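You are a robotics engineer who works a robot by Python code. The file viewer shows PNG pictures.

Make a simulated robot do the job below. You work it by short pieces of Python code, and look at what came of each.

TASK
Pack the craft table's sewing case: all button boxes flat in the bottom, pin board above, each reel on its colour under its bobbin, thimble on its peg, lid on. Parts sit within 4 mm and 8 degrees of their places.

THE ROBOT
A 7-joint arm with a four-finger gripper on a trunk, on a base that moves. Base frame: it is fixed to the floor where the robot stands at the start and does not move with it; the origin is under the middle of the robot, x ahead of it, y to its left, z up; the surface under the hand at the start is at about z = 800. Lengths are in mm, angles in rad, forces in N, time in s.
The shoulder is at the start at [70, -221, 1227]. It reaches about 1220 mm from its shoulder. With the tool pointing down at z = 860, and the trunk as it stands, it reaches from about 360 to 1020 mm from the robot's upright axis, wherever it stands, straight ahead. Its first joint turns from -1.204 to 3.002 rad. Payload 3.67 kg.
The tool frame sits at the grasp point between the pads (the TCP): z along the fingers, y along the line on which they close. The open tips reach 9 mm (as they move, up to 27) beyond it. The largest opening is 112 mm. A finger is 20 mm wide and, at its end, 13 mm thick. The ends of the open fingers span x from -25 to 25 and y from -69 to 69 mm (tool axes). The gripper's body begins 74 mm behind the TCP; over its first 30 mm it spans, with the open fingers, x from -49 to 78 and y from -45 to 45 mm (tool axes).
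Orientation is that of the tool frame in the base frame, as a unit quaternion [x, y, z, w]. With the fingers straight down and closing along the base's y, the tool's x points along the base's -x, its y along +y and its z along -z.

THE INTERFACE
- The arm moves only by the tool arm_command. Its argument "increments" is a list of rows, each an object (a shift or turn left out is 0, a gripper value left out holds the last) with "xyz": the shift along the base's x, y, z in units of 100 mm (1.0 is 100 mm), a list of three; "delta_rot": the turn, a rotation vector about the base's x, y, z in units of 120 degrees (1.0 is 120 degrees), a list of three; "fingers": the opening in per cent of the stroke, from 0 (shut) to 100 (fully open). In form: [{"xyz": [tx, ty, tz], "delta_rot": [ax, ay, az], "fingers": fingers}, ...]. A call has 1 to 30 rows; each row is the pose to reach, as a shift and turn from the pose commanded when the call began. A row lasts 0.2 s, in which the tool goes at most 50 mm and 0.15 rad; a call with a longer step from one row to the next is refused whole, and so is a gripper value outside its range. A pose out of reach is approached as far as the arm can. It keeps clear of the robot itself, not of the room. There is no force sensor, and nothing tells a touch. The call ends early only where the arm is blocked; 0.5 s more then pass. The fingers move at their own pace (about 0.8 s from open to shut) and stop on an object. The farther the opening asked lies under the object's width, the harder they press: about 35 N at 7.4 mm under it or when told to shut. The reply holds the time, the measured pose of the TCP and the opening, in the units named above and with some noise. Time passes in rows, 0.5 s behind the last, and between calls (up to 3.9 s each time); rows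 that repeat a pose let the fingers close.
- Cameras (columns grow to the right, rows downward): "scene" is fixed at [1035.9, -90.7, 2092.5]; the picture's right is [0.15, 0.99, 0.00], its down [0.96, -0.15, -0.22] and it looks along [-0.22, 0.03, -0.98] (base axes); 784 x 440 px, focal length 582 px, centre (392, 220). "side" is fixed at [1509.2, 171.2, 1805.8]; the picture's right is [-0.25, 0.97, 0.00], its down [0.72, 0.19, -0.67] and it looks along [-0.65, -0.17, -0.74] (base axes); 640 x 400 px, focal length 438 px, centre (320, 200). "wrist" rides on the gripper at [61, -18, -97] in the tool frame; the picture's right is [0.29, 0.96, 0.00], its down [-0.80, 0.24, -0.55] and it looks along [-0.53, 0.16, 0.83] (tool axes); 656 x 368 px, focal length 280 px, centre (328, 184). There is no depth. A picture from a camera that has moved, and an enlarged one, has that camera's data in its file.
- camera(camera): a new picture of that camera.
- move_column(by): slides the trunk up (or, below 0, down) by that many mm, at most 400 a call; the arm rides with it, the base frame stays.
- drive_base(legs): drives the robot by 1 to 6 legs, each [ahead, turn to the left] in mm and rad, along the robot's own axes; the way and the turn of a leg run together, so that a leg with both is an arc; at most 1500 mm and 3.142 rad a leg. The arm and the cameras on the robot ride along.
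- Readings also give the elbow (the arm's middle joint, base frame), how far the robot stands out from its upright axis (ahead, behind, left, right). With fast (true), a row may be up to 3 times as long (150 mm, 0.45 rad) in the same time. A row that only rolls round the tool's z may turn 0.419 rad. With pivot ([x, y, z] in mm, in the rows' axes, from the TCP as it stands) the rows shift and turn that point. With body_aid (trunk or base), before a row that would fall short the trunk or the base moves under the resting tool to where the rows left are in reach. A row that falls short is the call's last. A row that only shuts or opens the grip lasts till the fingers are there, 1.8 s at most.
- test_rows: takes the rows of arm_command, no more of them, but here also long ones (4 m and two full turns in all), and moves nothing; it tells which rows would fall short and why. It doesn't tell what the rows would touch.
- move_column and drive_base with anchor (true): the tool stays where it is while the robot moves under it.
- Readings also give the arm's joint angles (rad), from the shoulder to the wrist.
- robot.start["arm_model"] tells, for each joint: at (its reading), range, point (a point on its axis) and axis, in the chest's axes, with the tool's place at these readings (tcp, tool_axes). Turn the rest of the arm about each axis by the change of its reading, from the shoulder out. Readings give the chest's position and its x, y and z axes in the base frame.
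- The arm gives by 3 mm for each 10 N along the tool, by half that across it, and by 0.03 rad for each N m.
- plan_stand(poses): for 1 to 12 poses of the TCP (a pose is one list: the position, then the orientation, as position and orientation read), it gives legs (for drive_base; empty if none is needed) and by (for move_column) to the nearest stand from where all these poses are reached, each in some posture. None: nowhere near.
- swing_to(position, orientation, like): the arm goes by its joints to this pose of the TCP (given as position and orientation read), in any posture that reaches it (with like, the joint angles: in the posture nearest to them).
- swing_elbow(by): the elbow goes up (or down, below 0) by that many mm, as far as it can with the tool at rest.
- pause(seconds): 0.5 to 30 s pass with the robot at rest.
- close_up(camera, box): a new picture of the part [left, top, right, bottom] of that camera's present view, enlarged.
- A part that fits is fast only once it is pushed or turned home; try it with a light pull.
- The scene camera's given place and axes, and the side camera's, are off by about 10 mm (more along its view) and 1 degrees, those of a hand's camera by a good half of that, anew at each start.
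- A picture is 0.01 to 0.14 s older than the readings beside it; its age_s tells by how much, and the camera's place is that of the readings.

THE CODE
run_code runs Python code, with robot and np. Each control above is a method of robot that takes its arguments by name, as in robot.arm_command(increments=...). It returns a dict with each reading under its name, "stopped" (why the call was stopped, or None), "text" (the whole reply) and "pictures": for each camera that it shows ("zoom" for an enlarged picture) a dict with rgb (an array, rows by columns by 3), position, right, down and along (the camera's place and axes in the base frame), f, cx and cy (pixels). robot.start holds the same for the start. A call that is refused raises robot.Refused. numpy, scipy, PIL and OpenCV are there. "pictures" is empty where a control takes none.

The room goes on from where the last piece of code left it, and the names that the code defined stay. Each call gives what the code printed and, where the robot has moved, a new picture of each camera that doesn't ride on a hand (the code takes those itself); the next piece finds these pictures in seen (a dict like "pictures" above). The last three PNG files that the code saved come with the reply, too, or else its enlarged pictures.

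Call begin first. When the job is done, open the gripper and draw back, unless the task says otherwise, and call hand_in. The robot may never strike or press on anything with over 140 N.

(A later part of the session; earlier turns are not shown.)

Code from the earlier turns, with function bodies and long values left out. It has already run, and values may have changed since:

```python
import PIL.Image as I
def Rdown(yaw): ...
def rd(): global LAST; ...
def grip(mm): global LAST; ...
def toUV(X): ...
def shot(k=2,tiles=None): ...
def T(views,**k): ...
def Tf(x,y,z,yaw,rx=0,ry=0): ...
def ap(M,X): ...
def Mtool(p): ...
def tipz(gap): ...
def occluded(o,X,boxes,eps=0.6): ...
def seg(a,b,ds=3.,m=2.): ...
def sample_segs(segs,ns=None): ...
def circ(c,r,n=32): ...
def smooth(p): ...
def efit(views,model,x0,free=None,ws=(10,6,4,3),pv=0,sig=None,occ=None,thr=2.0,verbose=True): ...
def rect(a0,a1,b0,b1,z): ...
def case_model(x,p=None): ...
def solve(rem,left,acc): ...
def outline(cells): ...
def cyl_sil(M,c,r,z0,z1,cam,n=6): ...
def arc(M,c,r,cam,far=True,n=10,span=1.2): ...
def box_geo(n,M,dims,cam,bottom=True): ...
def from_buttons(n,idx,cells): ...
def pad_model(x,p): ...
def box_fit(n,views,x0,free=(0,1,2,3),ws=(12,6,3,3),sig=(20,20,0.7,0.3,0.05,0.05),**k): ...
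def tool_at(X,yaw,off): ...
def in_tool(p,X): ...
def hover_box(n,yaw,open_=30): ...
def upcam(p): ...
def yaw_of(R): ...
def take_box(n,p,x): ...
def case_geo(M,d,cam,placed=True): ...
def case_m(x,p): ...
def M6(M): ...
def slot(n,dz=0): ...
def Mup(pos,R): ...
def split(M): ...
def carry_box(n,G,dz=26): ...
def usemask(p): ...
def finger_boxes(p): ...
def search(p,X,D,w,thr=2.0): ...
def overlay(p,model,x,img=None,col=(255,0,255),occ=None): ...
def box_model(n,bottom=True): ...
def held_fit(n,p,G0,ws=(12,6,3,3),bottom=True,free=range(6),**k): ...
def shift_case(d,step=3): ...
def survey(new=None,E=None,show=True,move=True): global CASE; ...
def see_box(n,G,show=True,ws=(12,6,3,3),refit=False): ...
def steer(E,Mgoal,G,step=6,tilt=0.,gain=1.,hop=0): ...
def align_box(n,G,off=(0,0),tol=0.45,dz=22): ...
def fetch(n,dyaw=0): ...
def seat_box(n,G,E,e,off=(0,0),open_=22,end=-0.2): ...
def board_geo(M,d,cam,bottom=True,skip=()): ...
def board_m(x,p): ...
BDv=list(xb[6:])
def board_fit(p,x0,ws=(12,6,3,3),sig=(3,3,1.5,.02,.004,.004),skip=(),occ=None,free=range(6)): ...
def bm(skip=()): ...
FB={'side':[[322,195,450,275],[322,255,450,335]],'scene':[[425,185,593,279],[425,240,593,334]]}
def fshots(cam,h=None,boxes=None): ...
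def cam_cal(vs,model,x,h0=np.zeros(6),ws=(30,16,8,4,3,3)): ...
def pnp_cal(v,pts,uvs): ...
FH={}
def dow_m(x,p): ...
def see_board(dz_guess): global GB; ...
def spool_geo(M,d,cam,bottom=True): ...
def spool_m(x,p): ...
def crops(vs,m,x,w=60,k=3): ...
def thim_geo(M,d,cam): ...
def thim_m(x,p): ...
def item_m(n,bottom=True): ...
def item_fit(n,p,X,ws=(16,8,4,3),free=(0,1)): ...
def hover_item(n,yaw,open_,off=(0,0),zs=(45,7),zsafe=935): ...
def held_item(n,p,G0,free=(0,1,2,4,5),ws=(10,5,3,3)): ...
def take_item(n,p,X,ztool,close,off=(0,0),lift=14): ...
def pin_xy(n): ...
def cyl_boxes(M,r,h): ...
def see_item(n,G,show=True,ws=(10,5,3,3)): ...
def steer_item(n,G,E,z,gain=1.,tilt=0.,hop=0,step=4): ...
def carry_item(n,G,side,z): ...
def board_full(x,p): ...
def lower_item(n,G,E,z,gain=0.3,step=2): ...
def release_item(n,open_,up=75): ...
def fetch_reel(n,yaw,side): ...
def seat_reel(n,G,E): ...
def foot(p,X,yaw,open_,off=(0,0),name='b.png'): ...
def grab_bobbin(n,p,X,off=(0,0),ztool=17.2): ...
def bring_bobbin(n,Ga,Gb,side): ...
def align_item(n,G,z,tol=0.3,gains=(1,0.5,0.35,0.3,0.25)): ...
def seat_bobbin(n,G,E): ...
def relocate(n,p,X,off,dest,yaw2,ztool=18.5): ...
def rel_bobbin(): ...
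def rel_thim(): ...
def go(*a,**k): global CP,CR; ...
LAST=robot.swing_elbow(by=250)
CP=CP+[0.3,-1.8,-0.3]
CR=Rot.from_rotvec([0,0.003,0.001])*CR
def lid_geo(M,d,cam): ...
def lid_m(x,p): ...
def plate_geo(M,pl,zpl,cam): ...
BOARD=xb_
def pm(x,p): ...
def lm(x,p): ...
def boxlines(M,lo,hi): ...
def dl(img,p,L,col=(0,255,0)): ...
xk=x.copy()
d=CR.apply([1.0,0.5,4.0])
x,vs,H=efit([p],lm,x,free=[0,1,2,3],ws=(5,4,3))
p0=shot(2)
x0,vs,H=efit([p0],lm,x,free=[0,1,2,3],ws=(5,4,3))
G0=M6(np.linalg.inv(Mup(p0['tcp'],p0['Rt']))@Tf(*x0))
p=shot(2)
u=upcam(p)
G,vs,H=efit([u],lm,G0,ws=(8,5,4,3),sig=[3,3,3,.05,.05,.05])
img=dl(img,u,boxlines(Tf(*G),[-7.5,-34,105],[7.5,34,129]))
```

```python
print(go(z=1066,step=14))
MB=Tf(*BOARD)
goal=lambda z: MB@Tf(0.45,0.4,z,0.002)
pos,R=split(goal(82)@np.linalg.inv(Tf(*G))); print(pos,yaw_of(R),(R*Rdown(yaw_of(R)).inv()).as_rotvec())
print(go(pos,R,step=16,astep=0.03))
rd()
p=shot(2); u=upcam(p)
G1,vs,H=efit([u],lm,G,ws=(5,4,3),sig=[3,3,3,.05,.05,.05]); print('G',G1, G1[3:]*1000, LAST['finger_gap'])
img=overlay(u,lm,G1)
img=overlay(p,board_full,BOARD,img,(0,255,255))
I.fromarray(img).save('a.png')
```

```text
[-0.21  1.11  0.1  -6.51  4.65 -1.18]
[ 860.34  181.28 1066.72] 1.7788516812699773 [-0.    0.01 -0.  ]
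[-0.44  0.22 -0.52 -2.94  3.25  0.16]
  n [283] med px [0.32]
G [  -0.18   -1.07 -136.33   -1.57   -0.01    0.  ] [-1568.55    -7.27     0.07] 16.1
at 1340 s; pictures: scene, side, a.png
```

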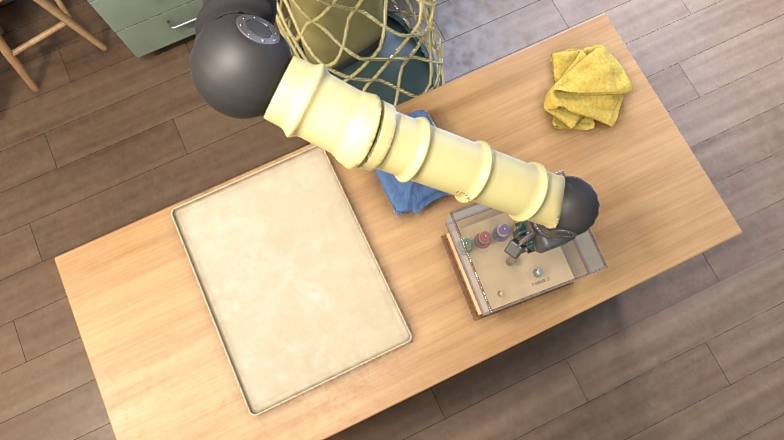

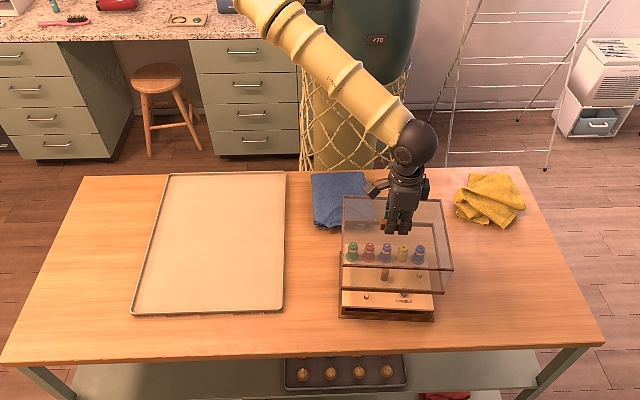

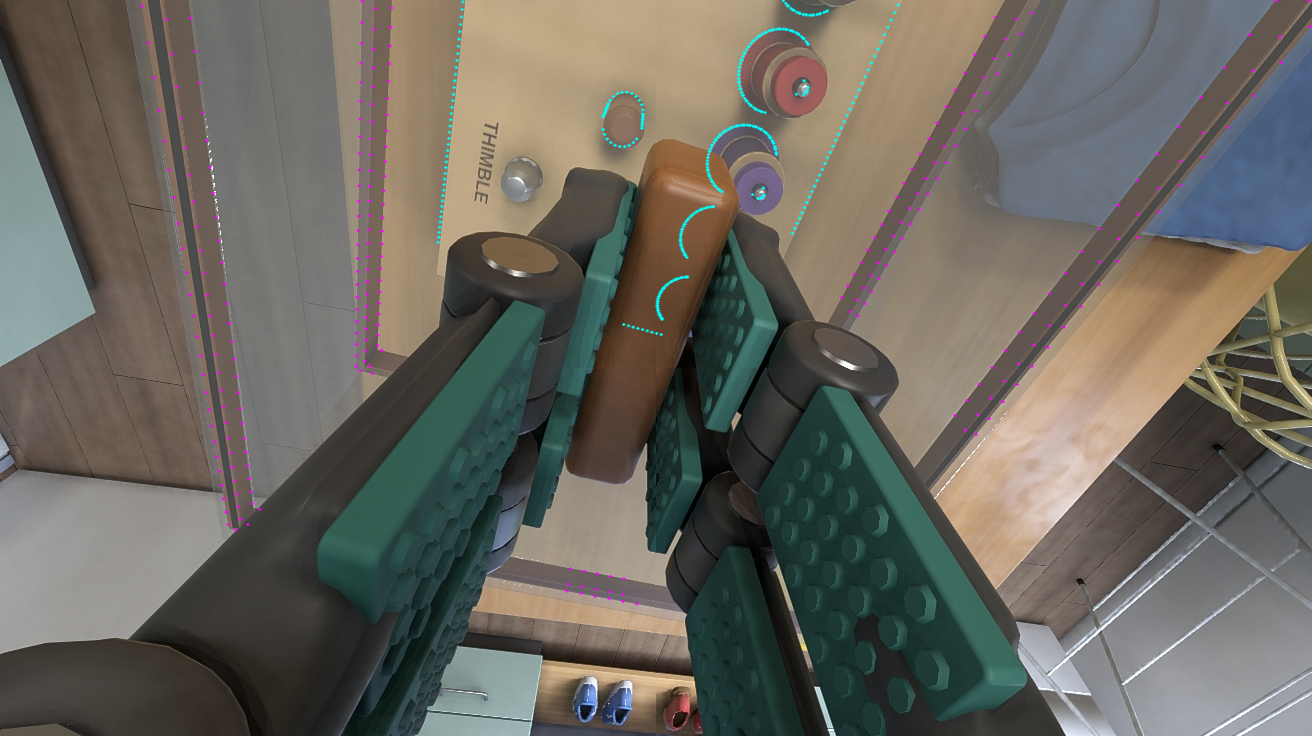

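```python
G=G1.copy()
def lmeas(show=True,fixed=False,freeb=(0,1,2,3)):
    global p,u,G,Bu
    p=shot(2); u=upcam(p)
    G,vs,H=efit([u],lm,G,ws=(4,3),sig=[2,2,2,.02,.02,.02],verbose=False)
    Mt=Mup(p['tcp'],p['Rt'])
    B0=M6(np.linalg.inv(Mt)@Tf(*BOARD))
    occ=[(Tf(*G),[-10,-36,104],[10,36,131])]+lm(G,u)[2][:-1]
    Bu,vs,H=efit([u],board_full,B0,free=list(freeb),ws=(6,4,3),occ=occ)
    E=M6(np.linalg.inv(Tf(*Bu))@Tf(*G))
    Ek=M6(np.linalg.inv(Tf(*BOARD))@Mt@Tf(*G))
    print('G',G[:3],G[3:]*1000-[-1570.8,0,0]); print('E vis',E[:3],E[3:]*1000,' kin',Ek[:3],Ek[3:]*1000)
    if show:
        img=overlay(u,lm,G); img=overlay(u,board_full,Bu,img,(0,255,255),occ); I.fromarray(img).save('a.png')
    return E
print(BDv)
E=lmeas(False)
print(steer(E,Tf(0.45,0.4,E[2],0.002),G,gain=0.7))
print(go(z=CP[2]-50,step=8))
E=lmeas()
```

```text
[np.float64(93.5239007753577), np.float64(110.59150239381775), np.float64(6.0), np.float64(5.816061277247382), np.float64(-52.08855314172502), np.float64(43.086298575468156), np.float64(17.888245233892775), np.float64(2.6854803363510396), np.float64(56.32434579599993), np.float64(12.04817258155983), np.float64(-5.0322473884232), np.float64(8.867027487804437), np.float64(39.499457998306454), np.float64(55.11025467148693), np.float64(40.03609041149721), np.float64(5.873250445182461), np.float64(13.176903387928155)]
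  n [239] med px [0.12]
G [  -0.18   -1.07 -136.34] [ 2.21 -7.32  0.01]
E vis [-0.4  -0.38 80.19] [ 0.89 -3.17  5.36]  kin [-1.43 -0.32 80.58] [ 1.48 -3.18  5.36]
[ 0.29 -0.63 -1.93 -1.68  4.81  0.93]
[-1.11  0.47 -0.93 -2.94  3.25 -0.62]
  n [222] med px [0.17]
G [  -0.11   -1.07 -136.38] [ 2.28 -7.07  0.27]
E vis [-0.05  1.36 30.42] [ 1.79 -1.88  4.09]  kin [-0.32  0.21 30.51] [ 3.01 -1.89  4.09]
at 1344 s; pictures: scene, side, a.png
```

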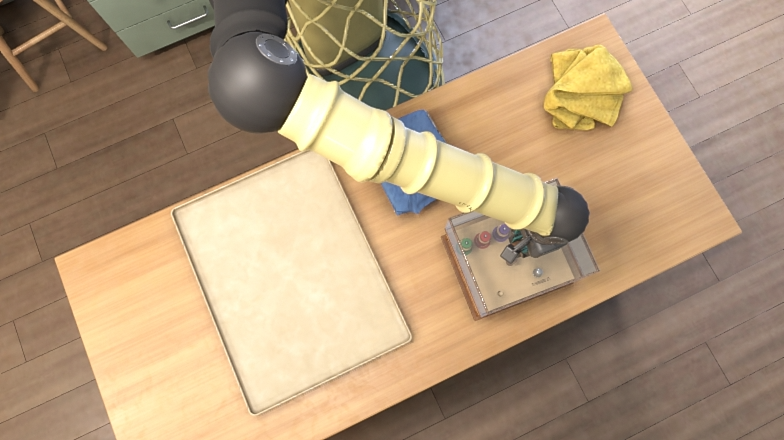

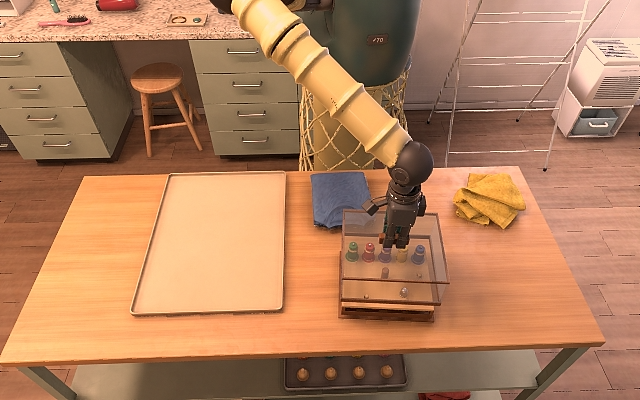

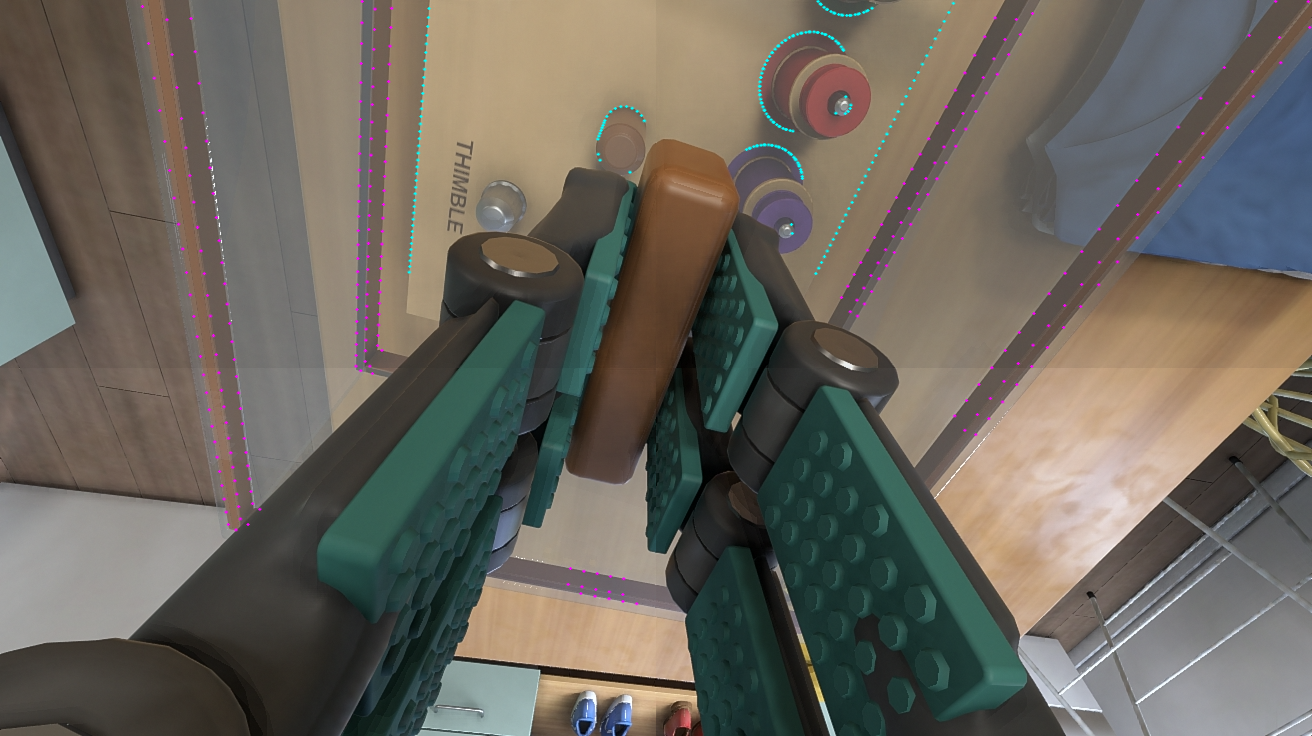

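```python
print(steer(E,Tf(0.45,0.4,9,0.002),G,gain=0.6,tilt=0.5))
E=lmeas()
print(FB)
fs=fshots('scene',FH['scene'])+fshots('side',FH['side'])
print([f['rgb'].shape for f in fs])
Lw=M6(Tf(*BOARD)@Tf(*E))
Lf,vs,H=efit(fs,lm,Lw,ws=(6,4,3))
print(M6(np.linalg.inv(Tf(*BOARD))@Tf(*Lf))*[1,1,1,1e3,1e3,1e3])
def tile(ims,n):
    h=max(i.shape[0] for i in ims); w=max(i.shape[1] for i in ims)
    o=np.zeros((h*((len(ims)+n-1)//n),w*n,3),np.uint8)
    for k,i in enumerate(ims): o[k//n*h:k//n*h+i.shape[0],k%n*w:k%n*w+i.shape[1]]=i
    return o
ims=[overlay(f,lm,Lf) for f in fs]
ns=len(FB['scene'])
I.fromarray(tile(ims[:ns],2)).save('b.png'); I.fromarray(tile(ims[ns:],2)).save('c.png')
```

```text
[-0.27  0.52 -0.91 -3.03  6.62  0.8 ]
  n [215] med px [0.18]
G [  -0.12   -1.07 -136.37] [ 2.37 -7.09  0.26]
E vis [0.81 0.1  8.52] [ 1.69 -1.61  4.7 ]  kin [-0.12 -0.29  9.34] [ 2.07 -1.61  4.7 ]
{'side': [[322, 195, 450, 275], [322, 255, 450, 335]], 'scene': [[425, 185, 593, 279], [425, 240, 593, 334]]}
[(440, 784, 3), (440, 784, 3), (400, 640, 3), (400, 640, 3)]
  n [357, 523, 476, 488] med px [0.65, 0.48, 0.49, 0.46]
[ 1.09 -0.7  10.87  2.28  1.52  5.45]
at 1347 s; pictures: scene, side, a.png, b.png, c.png
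```

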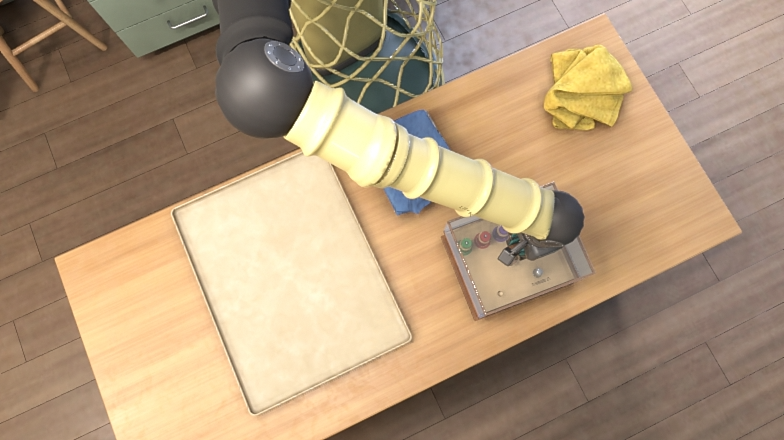

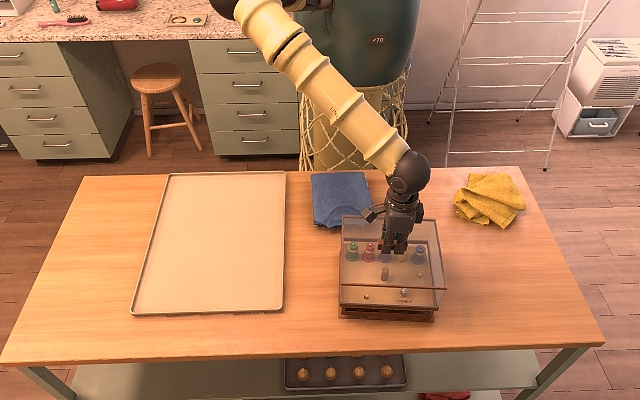

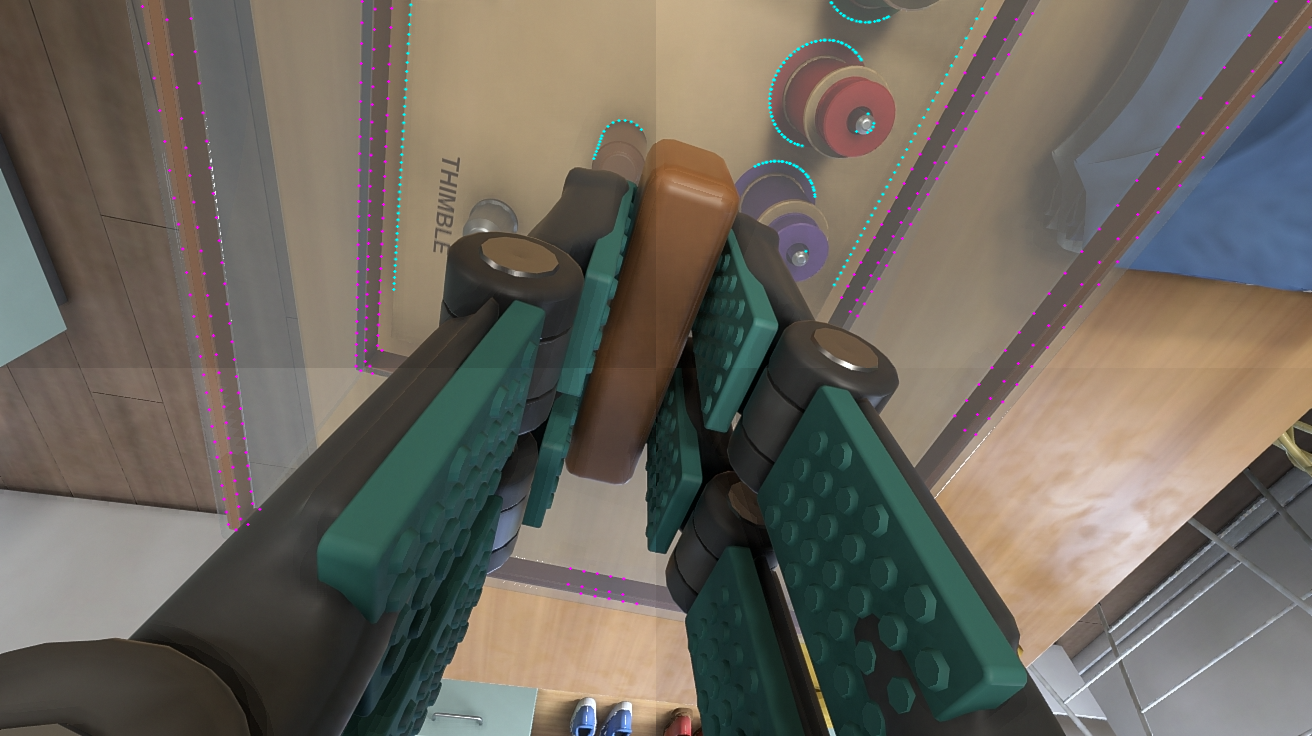

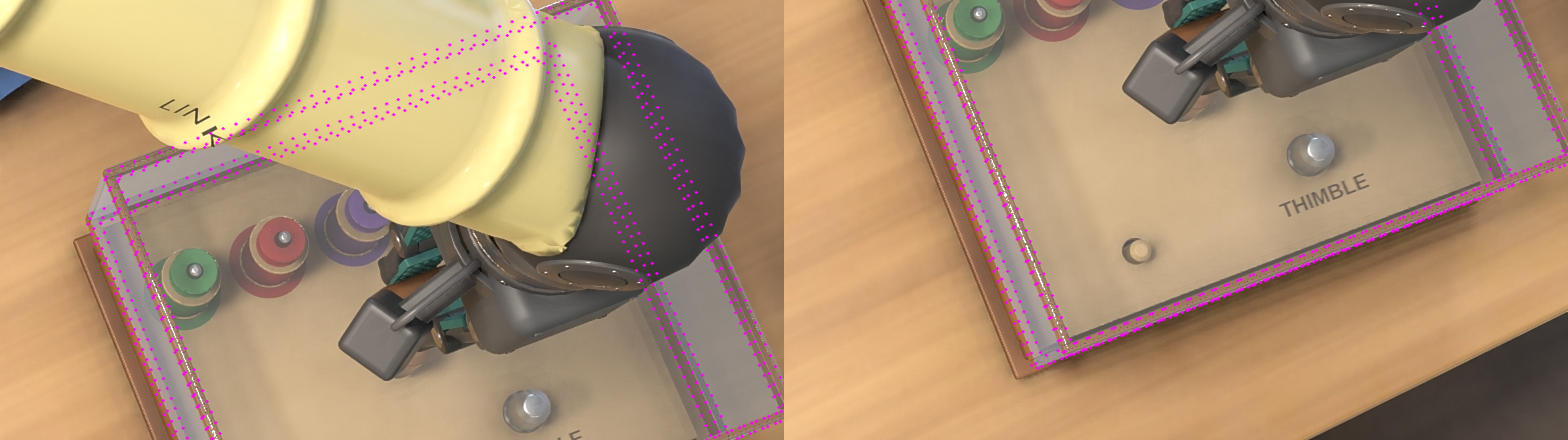

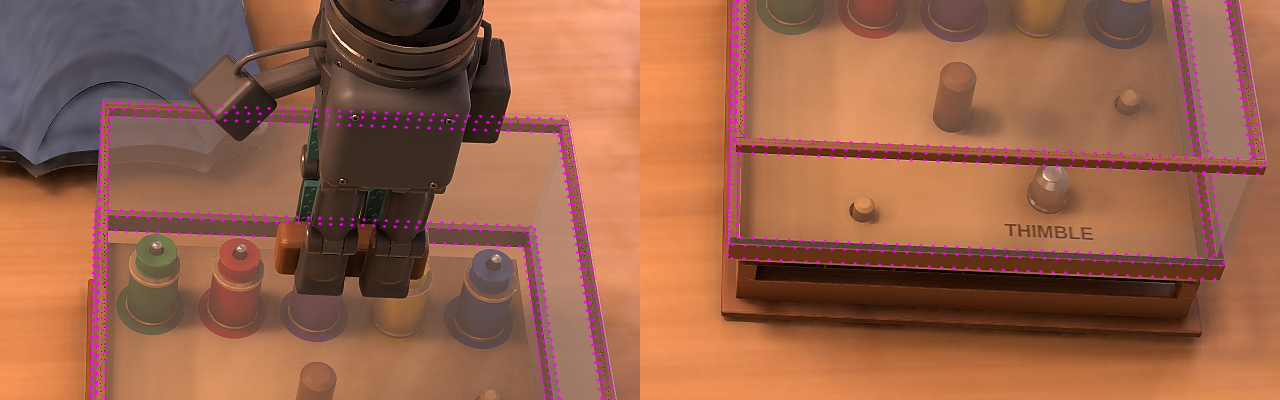

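```python
Ea=E.copy(); Ea[:2]=[0.8,-0.15]; Ea[2]=9.2; Ea[4]=0.0
print(steer(Ea,Tf(0.45,0.4,3.5,0.002),G,gain=0.8,tilt=0.8,step=3))
E=lmeas()
def fmeas(E):
    global fs,Lf
    fs=fshots('scene',FH['scene'])+fshots('side',FH['side'])
    Lw=M6(Tf(*BOARD)@Tf(*E))
    Lf,vs,H=efit(fs,lm,Lw,ws=(6,4,3),verbose=False)
    Ef=M6(np.linalg.inv(Tf(*BOARD))@Tf(*Lf)); print('E fixed',Ef*[1,1,1,1e3,1e3,1e3]); return Ef
Ef=fmeas(E)
```

```text
[ 1.86 -0.05 -0.5  -5.07  8.73 -1.  ]
  n [202] med px [0.43]
G [  -0.13   -1.08 -136.37] [ 2.32 -7.57  0.42]
E vis [-1.47  0.95  1.15] [14.24 -1.67  5.85]  kin [-0.99  1.09  3.29] [ 1.38 -1.59  5.87]
E fixed [ 0.04 -0.56  6.19  2.44  2.09  5.7 ]
at 1349 s; pictures: scene, side, a.png
```

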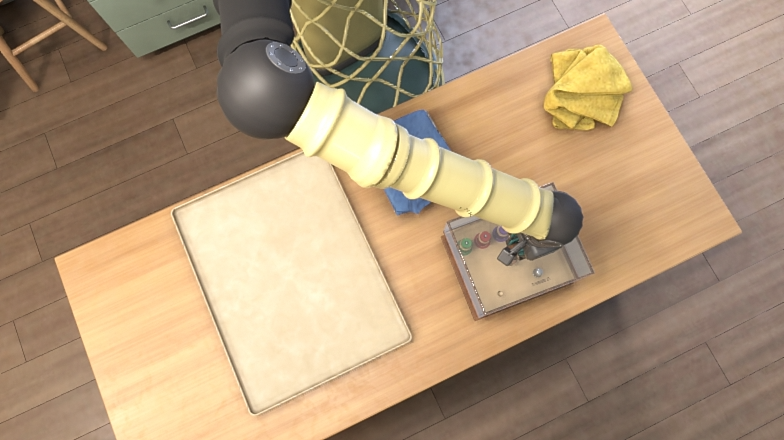

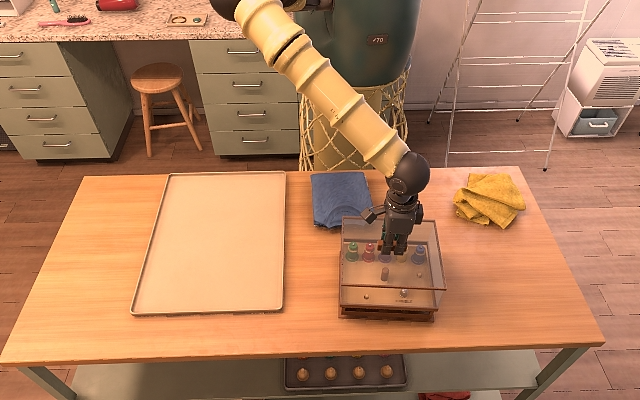

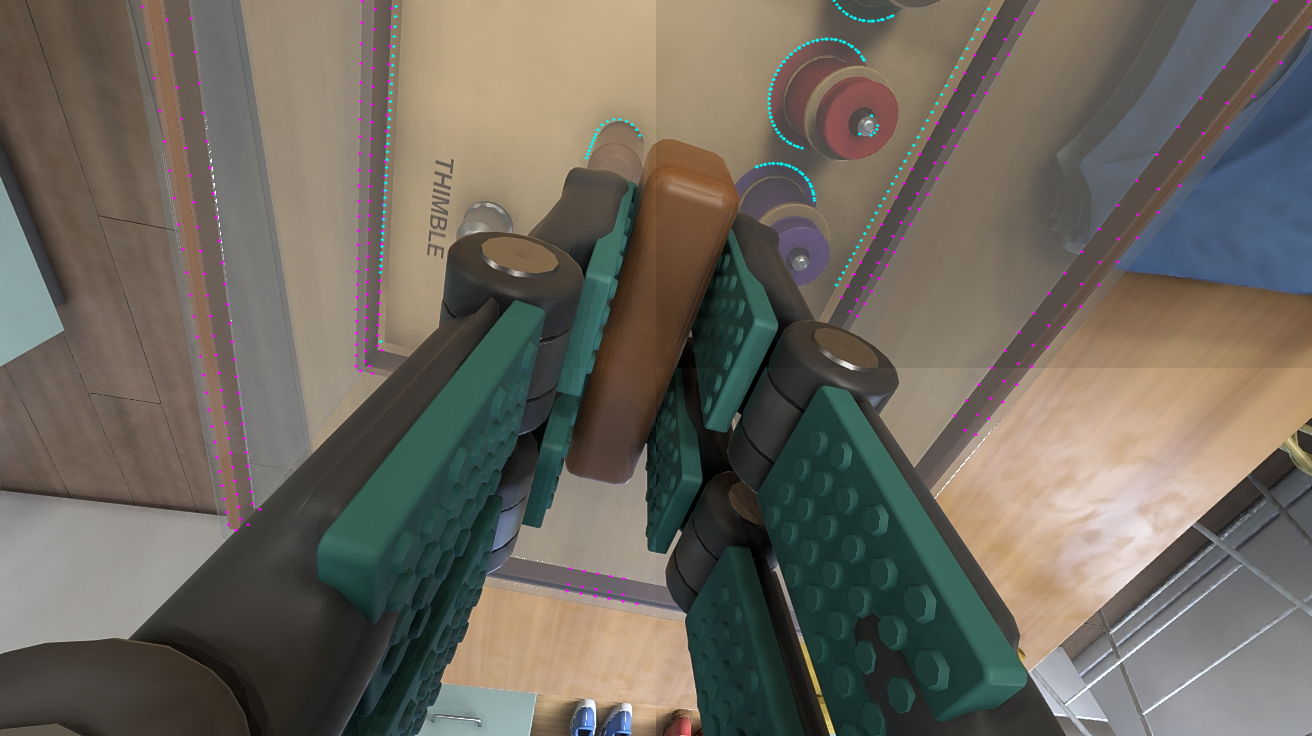

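```python
RB=Tf(*BOARD)[:3,:3]
print(go(CP+RB@[0.6,0.4,-1.0],step=2))
Ef=fmeas(np.r_[0.4,-0.3,4.5,0.002,0.002,0.005])
print(go(z=CP[2]-9,step=2))
Ef=fmeas(Ef-[0,0,9,0,0,0])
def board_in(x,p):
    X,D,B=board_full(x,p); M=Tf(*x[:6]); L=ap(np.linalg.inv(M),X)
    B=list(B)
    for s in (-1,1):
        B.append((M,[s*93.5-4,-115,-8],[s*93.5+4,115,2])); B.append((M,[-98,s*110.6-4,-8],[98,s*110.6+4,2]))
    return X,D,B
def lmeas(show=True,freeb=(0,1,2,3)):
    global p,u,G,Bu
    p=shot(2); u=upcam(p)
    G,vs,H=efit([u],lm,G,ws=(4,3),sig=[2,2,2,.02,.02,.02],verbose=False)
    Mt=Mup(p['tcp'],p['Rt'])
    B0=M6(np.linalg.inv(Mt)@Tf(*BOARD))
    occ=[(Tf(*G),[-10,-36,104],[10,36,131])]+lm(G,u)[2][:-1]
    Bu,vs,H=efit([u],board_in,B0,free=list(freeb),ws=(6,4,3),occ=occ,sig=[3,3,3,.004,.01,.01])
    E=M6(np.linalg.inv(Tf(*Bu))@Tf(*G))
    Ek=M6(np.linalg.inv(Tf(*BOARD))@Mt@Tf(*G))
    print('G',G[:3],G[3:]*1000-[-1570.8,0,0]); print('E vis',E[:3],E[3:]*1000,' kin',Ek[:3],Ek[3:]*1000)
    if show:
        img=overlay(u,lm,G); img=overlay(u,board_in,Bu,img,(0,255,255),occ); I.fromarray(img).save('a.png')
    return E
E=lmeas()
I.fromarray(tile([f['rgb'] for f in fs[2:]],2)).save('c.png')
```

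```text
[ 0.65 -0.37 -0.2  -5.07  8.73 -1.  ]
E fixed [ 0.56 -0.81  5.15  2.46  1.88  5.29]
[ 0.35  0.43  0.3  -3.81 10.29  0.55]
E fixed [ 0.78  0.44 -4.18  2.19  1.96  5.61]
  n [141] med px [0.25]
G [  -0.18   -1.06 -136.36] [ 2.14 -7.18  0.1 ]
E vis [ 0.38  1.2  -6.76] [ 1.78 -1.52  3.98]  kin [ 0.38  0.61 -6.57] [ 1.01 -1.52  3.98]
at 1352 s; pictures: scene, side, a.png, c.png
```

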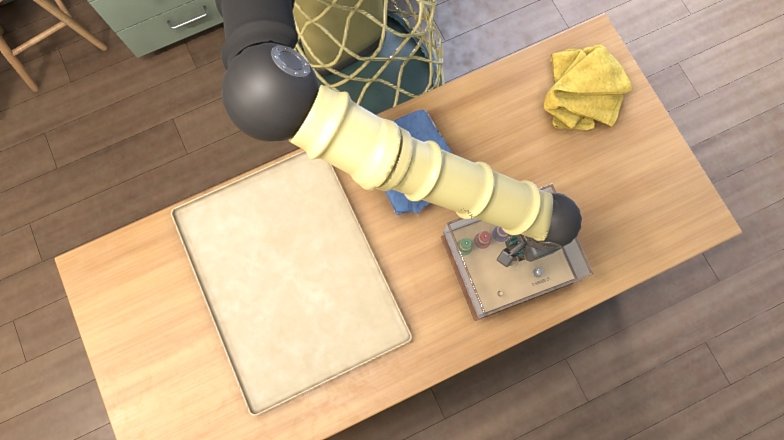

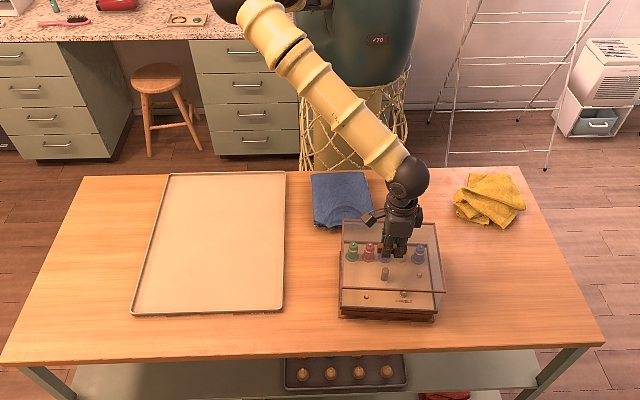

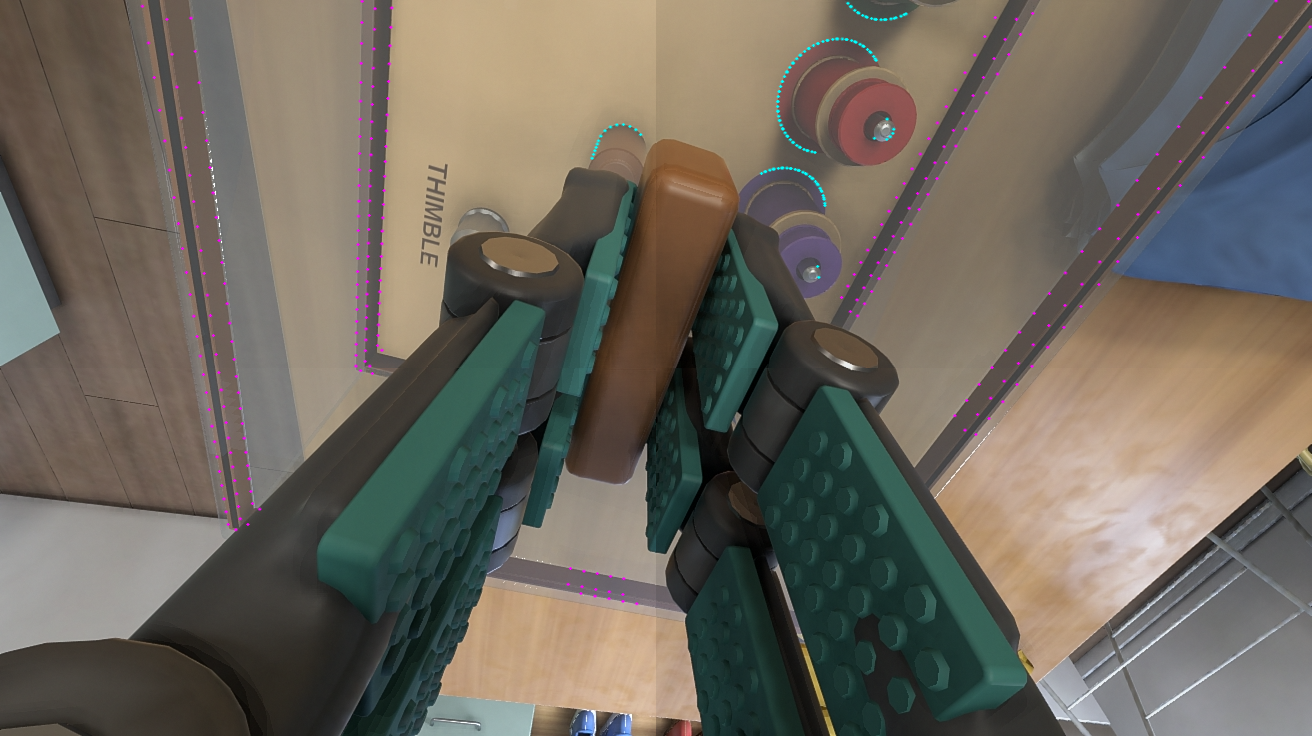

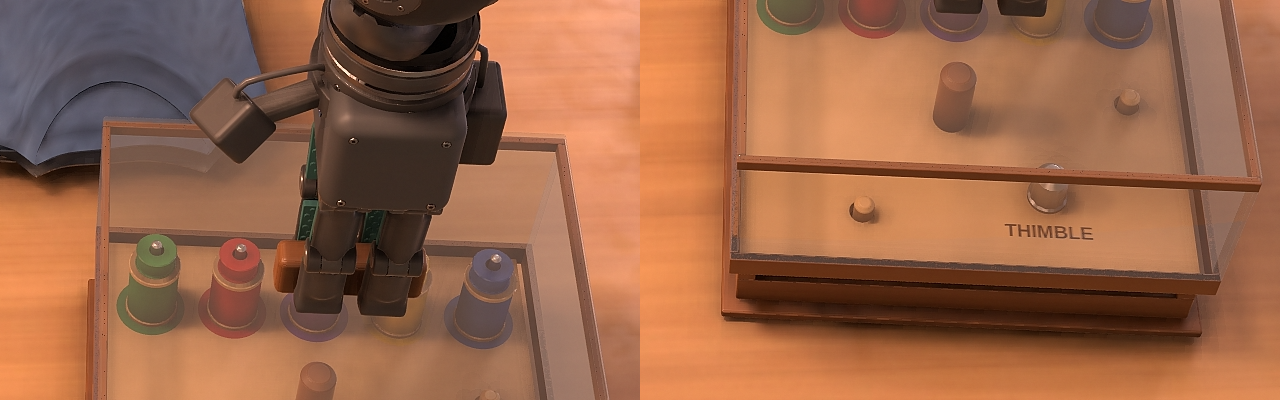

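```python
for dz in (6,7,9):
    print(go(z=CP[2]-dz,step=2))
    Eo=E.copy()
    Ef=fmeas(Ef-[0,0,dz,0,0,0]); E=lmeas()
    if abs(E[2]-(Eo[2]-dz))>2.0 or abs(G[2]+136.36)>0.6: print('held up?'); break
I.fromarray(tile([f['rgb'] for f in fs[2:]],2)).save('c.png')
```

```text
[-0.05  0.13 -0.6  -5.07  8.73 -1.  ]
E fixed [  0.18  -0.08 -10.74   2.38   2.22   5.57]
  n [137] med px [0.27]
G [  -0.13   -1.07 -136.38] [ 2.34 -6.78  0.35]
E vis [ -0.2    0.54 -13.41] [ 2.42 -2.59  5.41]  kin [ -1.19   0.9  -11.92] [ 2.85 -2.6   5.41]
[ 1.15  0.33  0.1  -3.81 10.29  0.55]
E fixed [  0.55  -0.2  -17.4    3.17  -0.33   4.83]
  n [134] med px [0.28]
G [  -0.08   -1.1  -136.37] [ 2.7  -8.36  0.65]
E vis [  0.2    0.77 -19.88] [ 2.37 -3.74  1.47]  kin [  0.76   0.69 -19.1 ] [ 2.37 -3.74  1.47]
[ 0.25  1.03 -1.2  -3.81 10.29  0.55]
E fixed [  1.06   0.12 -26.26   3.02  -0.11   5.76]
  n [140] med px [0.3]
G [  -0.1    -0.99 -136.45] [ 2.53 -3.68  0.42]
E vis [  0.65   1.04 -28.98] [ 1.79 -2.09  6.15]  kin [  0.14   0.83 -28.3 ] [ 1.49 -2.08  6.15]
at 1360 s; pictures: scene, side, a.png, c.png
```

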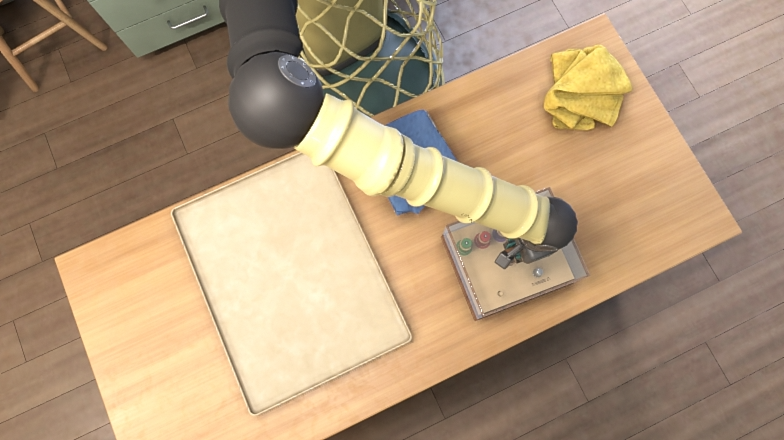

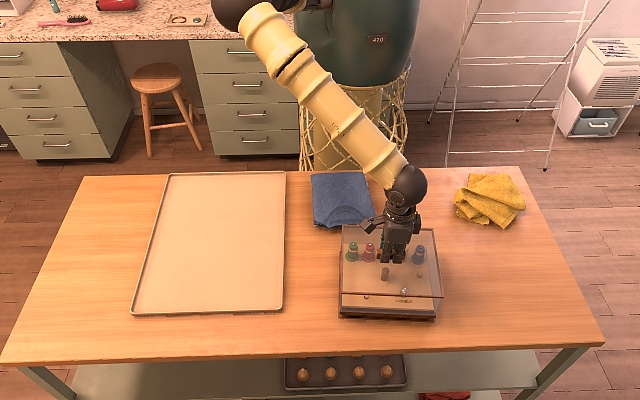

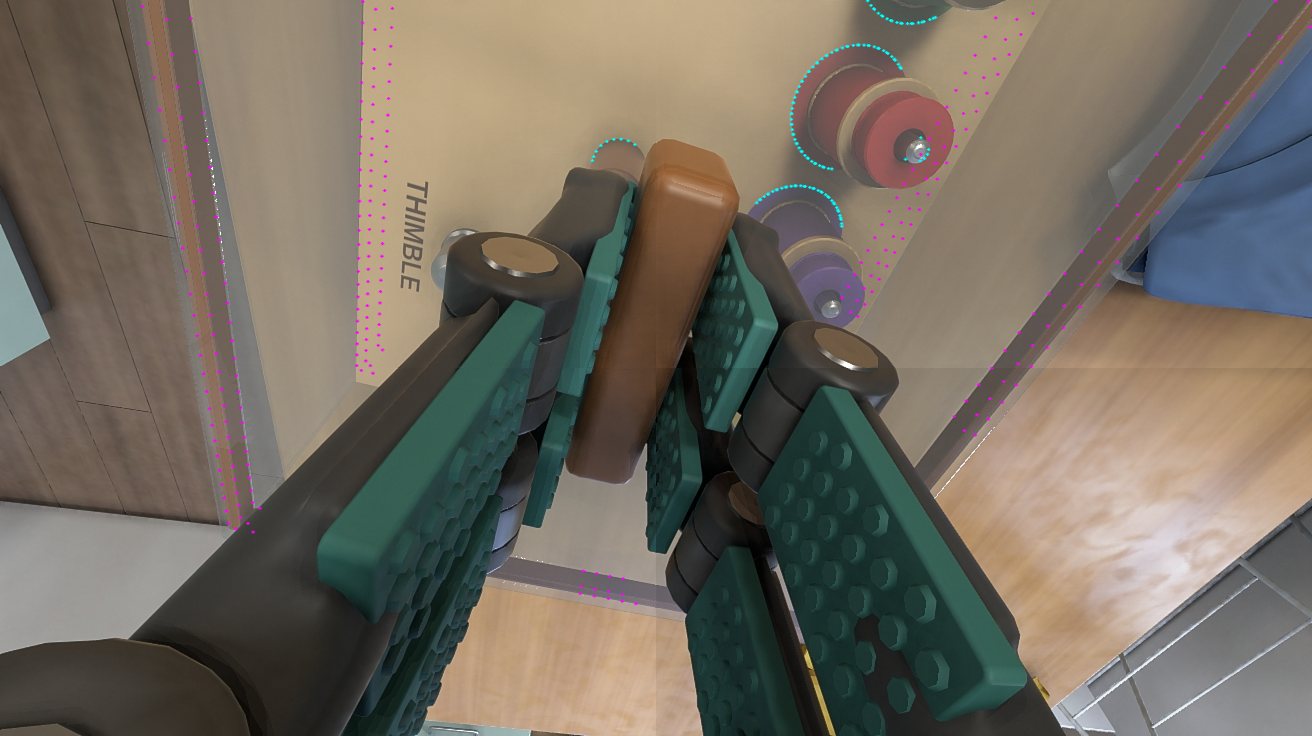

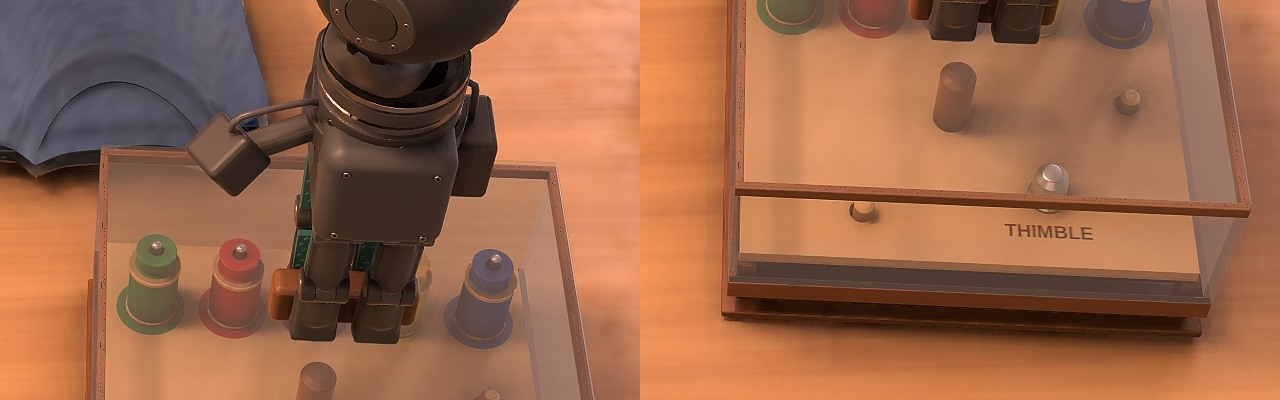

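```python
log=[]
for dz in (8,3,2,2,2):
    e=go(z=CP[2]-dz,step=2)
    Eo=E.copy(); Efo=Ef.copy()
    Ef=fmeas(Ef-[0,0,dz*0.7,0,0,0]); E=lmeas()
    print('   cmd z',CP[2],'err',e)
    if dz<8 and (Efo[2]-Ef[2])<0.4*dz: print('seated?'); break
I.fromarray(tile([f['rgb'] for f in fs[2:]],2)).save('c.png')
```

```text
E fixed [  0.55   0.42 -34.57   2.53   2.65   5.32]
  n [138] med px [0.29]
G [  -0.25   -1.   -136.42] [ 2.71 -4.6   0.42]
E vis [  0.09   0.77 -37.22] [ 1.97 -2.4   7.02]  kin [  0.13   0.16 -36.65] [ 0.19 -2.39  7.03]
   cmd z 949.6046577131178 err [ 0.15  0.13 -1.1  -3.81 10.29  0.55]
E fixed [  0.64  -0.15 -36.73   3.02  -0.26   5.15]
  n [138] med px [0.27]
G [  -0.13   -1.08 -136.38] [ 2.77 -7.36  0.58]
E vis [  0.23   0.73 -39.33] [ 2.37 -2.2   4.07]  kin [ -0.24   1.98 -37.5 ] [ 4.2  -2.21  4.07]
   cmd z 946.6046577131178 err [ 0.85  0.93  0.2  -3.81 10.29  0.55]
E fixed [  1.22  -0.38 -38.77   3.7    1.49   3.31]
  n [136] med px [0.31]
G [  -0.05   -1.31 -136.28] [  2.71 -14.61   0.44]
E vis [  0.97   0.49 -41.43] [ 2.59 -1.24 -5.35]  kin [  0.47   0.77 -41.28] [ 2.71 -1.24 -5.35]
   cmd z 944.6046577131178 err [ 0.85 -0.17 -1.3  -0.7   7.77  1.81]
E fixed [  1.61   0.61 -38.96   4.86   1.01   2.29]
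  n [139] med px [0.29]
G [  -0.05   -1.47 -136.24] [  2.65 -17.75   0.65]
E vis [  1.42   1.59 -41.63] [ 3.71 -0.93 -8.55]  kin [  0.3    1.72 -40.32] [ 4.45 -0.93 -8.55]
   cmd z 942.6046577131178 err [ 0.25  1.53  1.5  -0.7   7.77  1.81]
seated?
at 1366 s; pictures: scene, side, a.png, c.png
```

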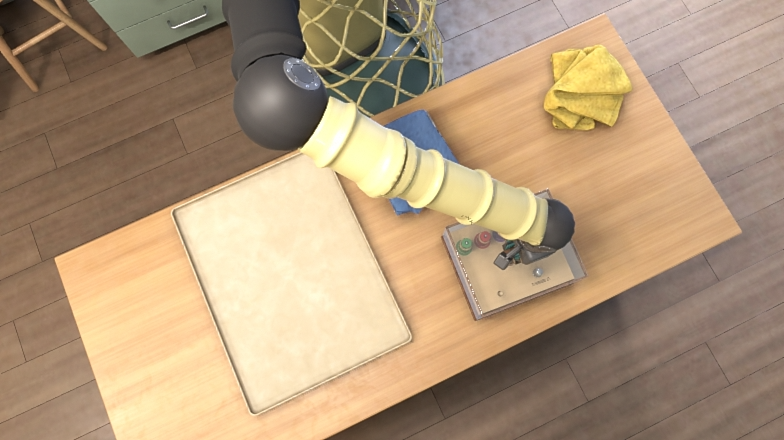

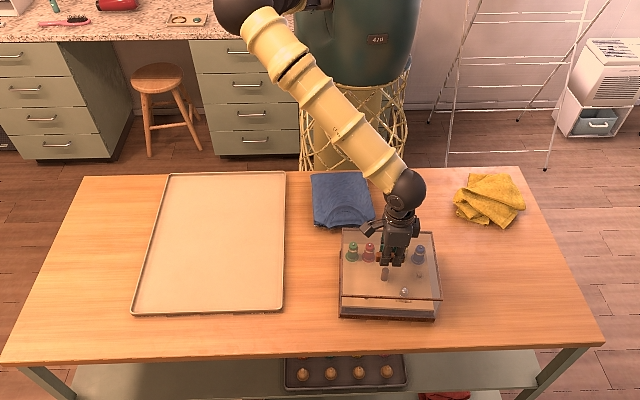

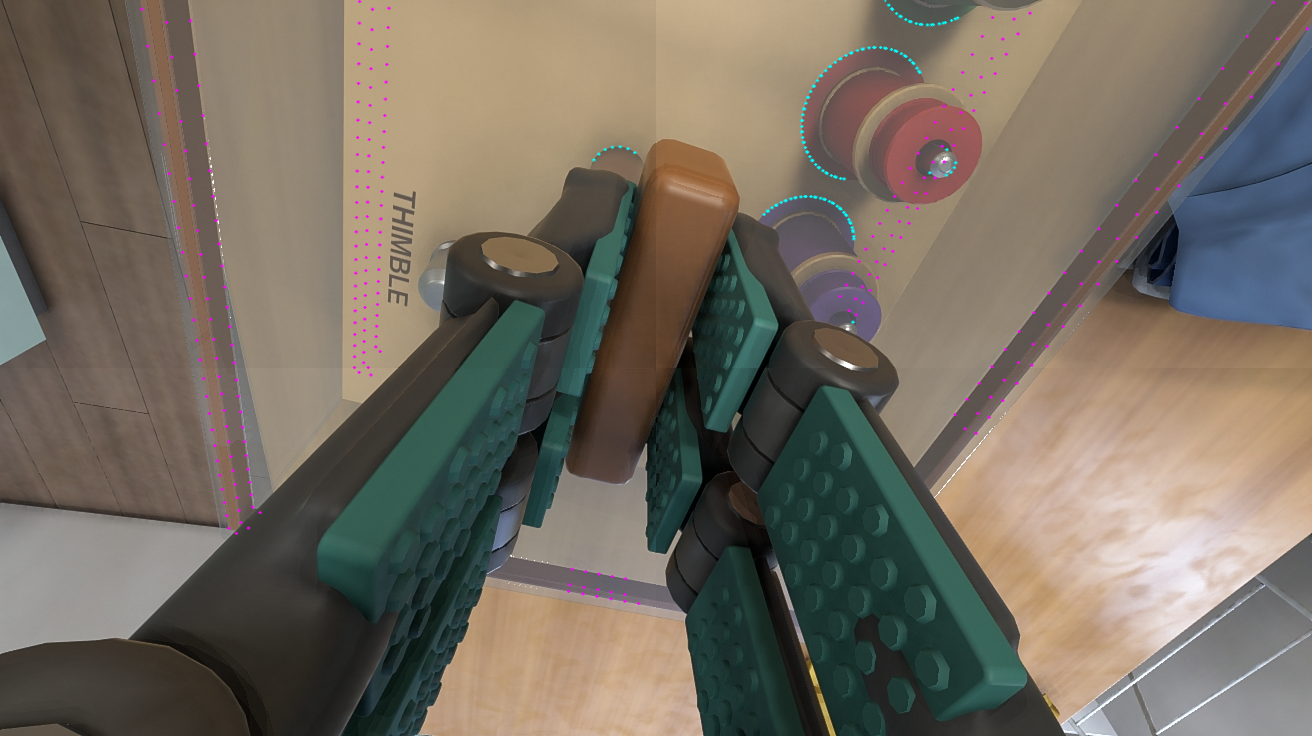

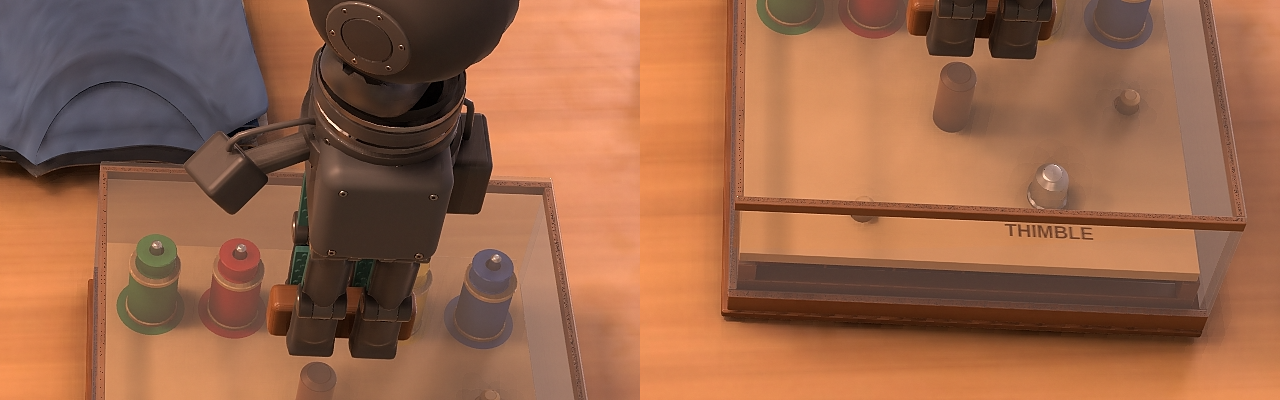

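```python
e=go(z=CP[2]-3,step=1.5); print(e)
Ef=fmeas(Ef); E=lmeas()
e=go(z=CP[2]+4.5,step=1.5); print(e)
Ef=fmeas(Ef); E=lmeas()
z=robot.close_up(camera='side',box=[332,268,440,335])['pictures']['zoom']
I.fromarray(z['rgb']).resize((1280,800),I.LANCZOS).save('c.png')
```

```text
[ 0.25  1.33  4.5  -0.7   7.77  1.81]
E fixed [  1.52   0.49 -39.05   4.38   1.86   2.  ]
  n [138] med px [0.27]
G [  -0.1    -1.37 -136.27] [  2.66 -15.31   1.05]
E vis [  1.34   1.35 -41.66] [ 3.72 -0.96 -6.72]  kin [  0.29   1.46 -40.34] [ 4.45 -0.95 -6.72]
[-1.65 -0.87  0.4  -0.7   7.77  1.81]
E fixed [  0.21   0.11 -38.86   3.47   1.56   1.73]
  n [138] med px [0.33]
G [  -0.12   -1.36 -136.27] [  2.56 -15.01   1.05]
E vis [ -0.2    1.03 -41.66] [ 2.7  -1.18 -5.33]  kin [  0.01   1.39 -40.73] [ 4.53 -1.17 -5.33]
at 1370 s; pictures: scene, side, a.png, c.png
```

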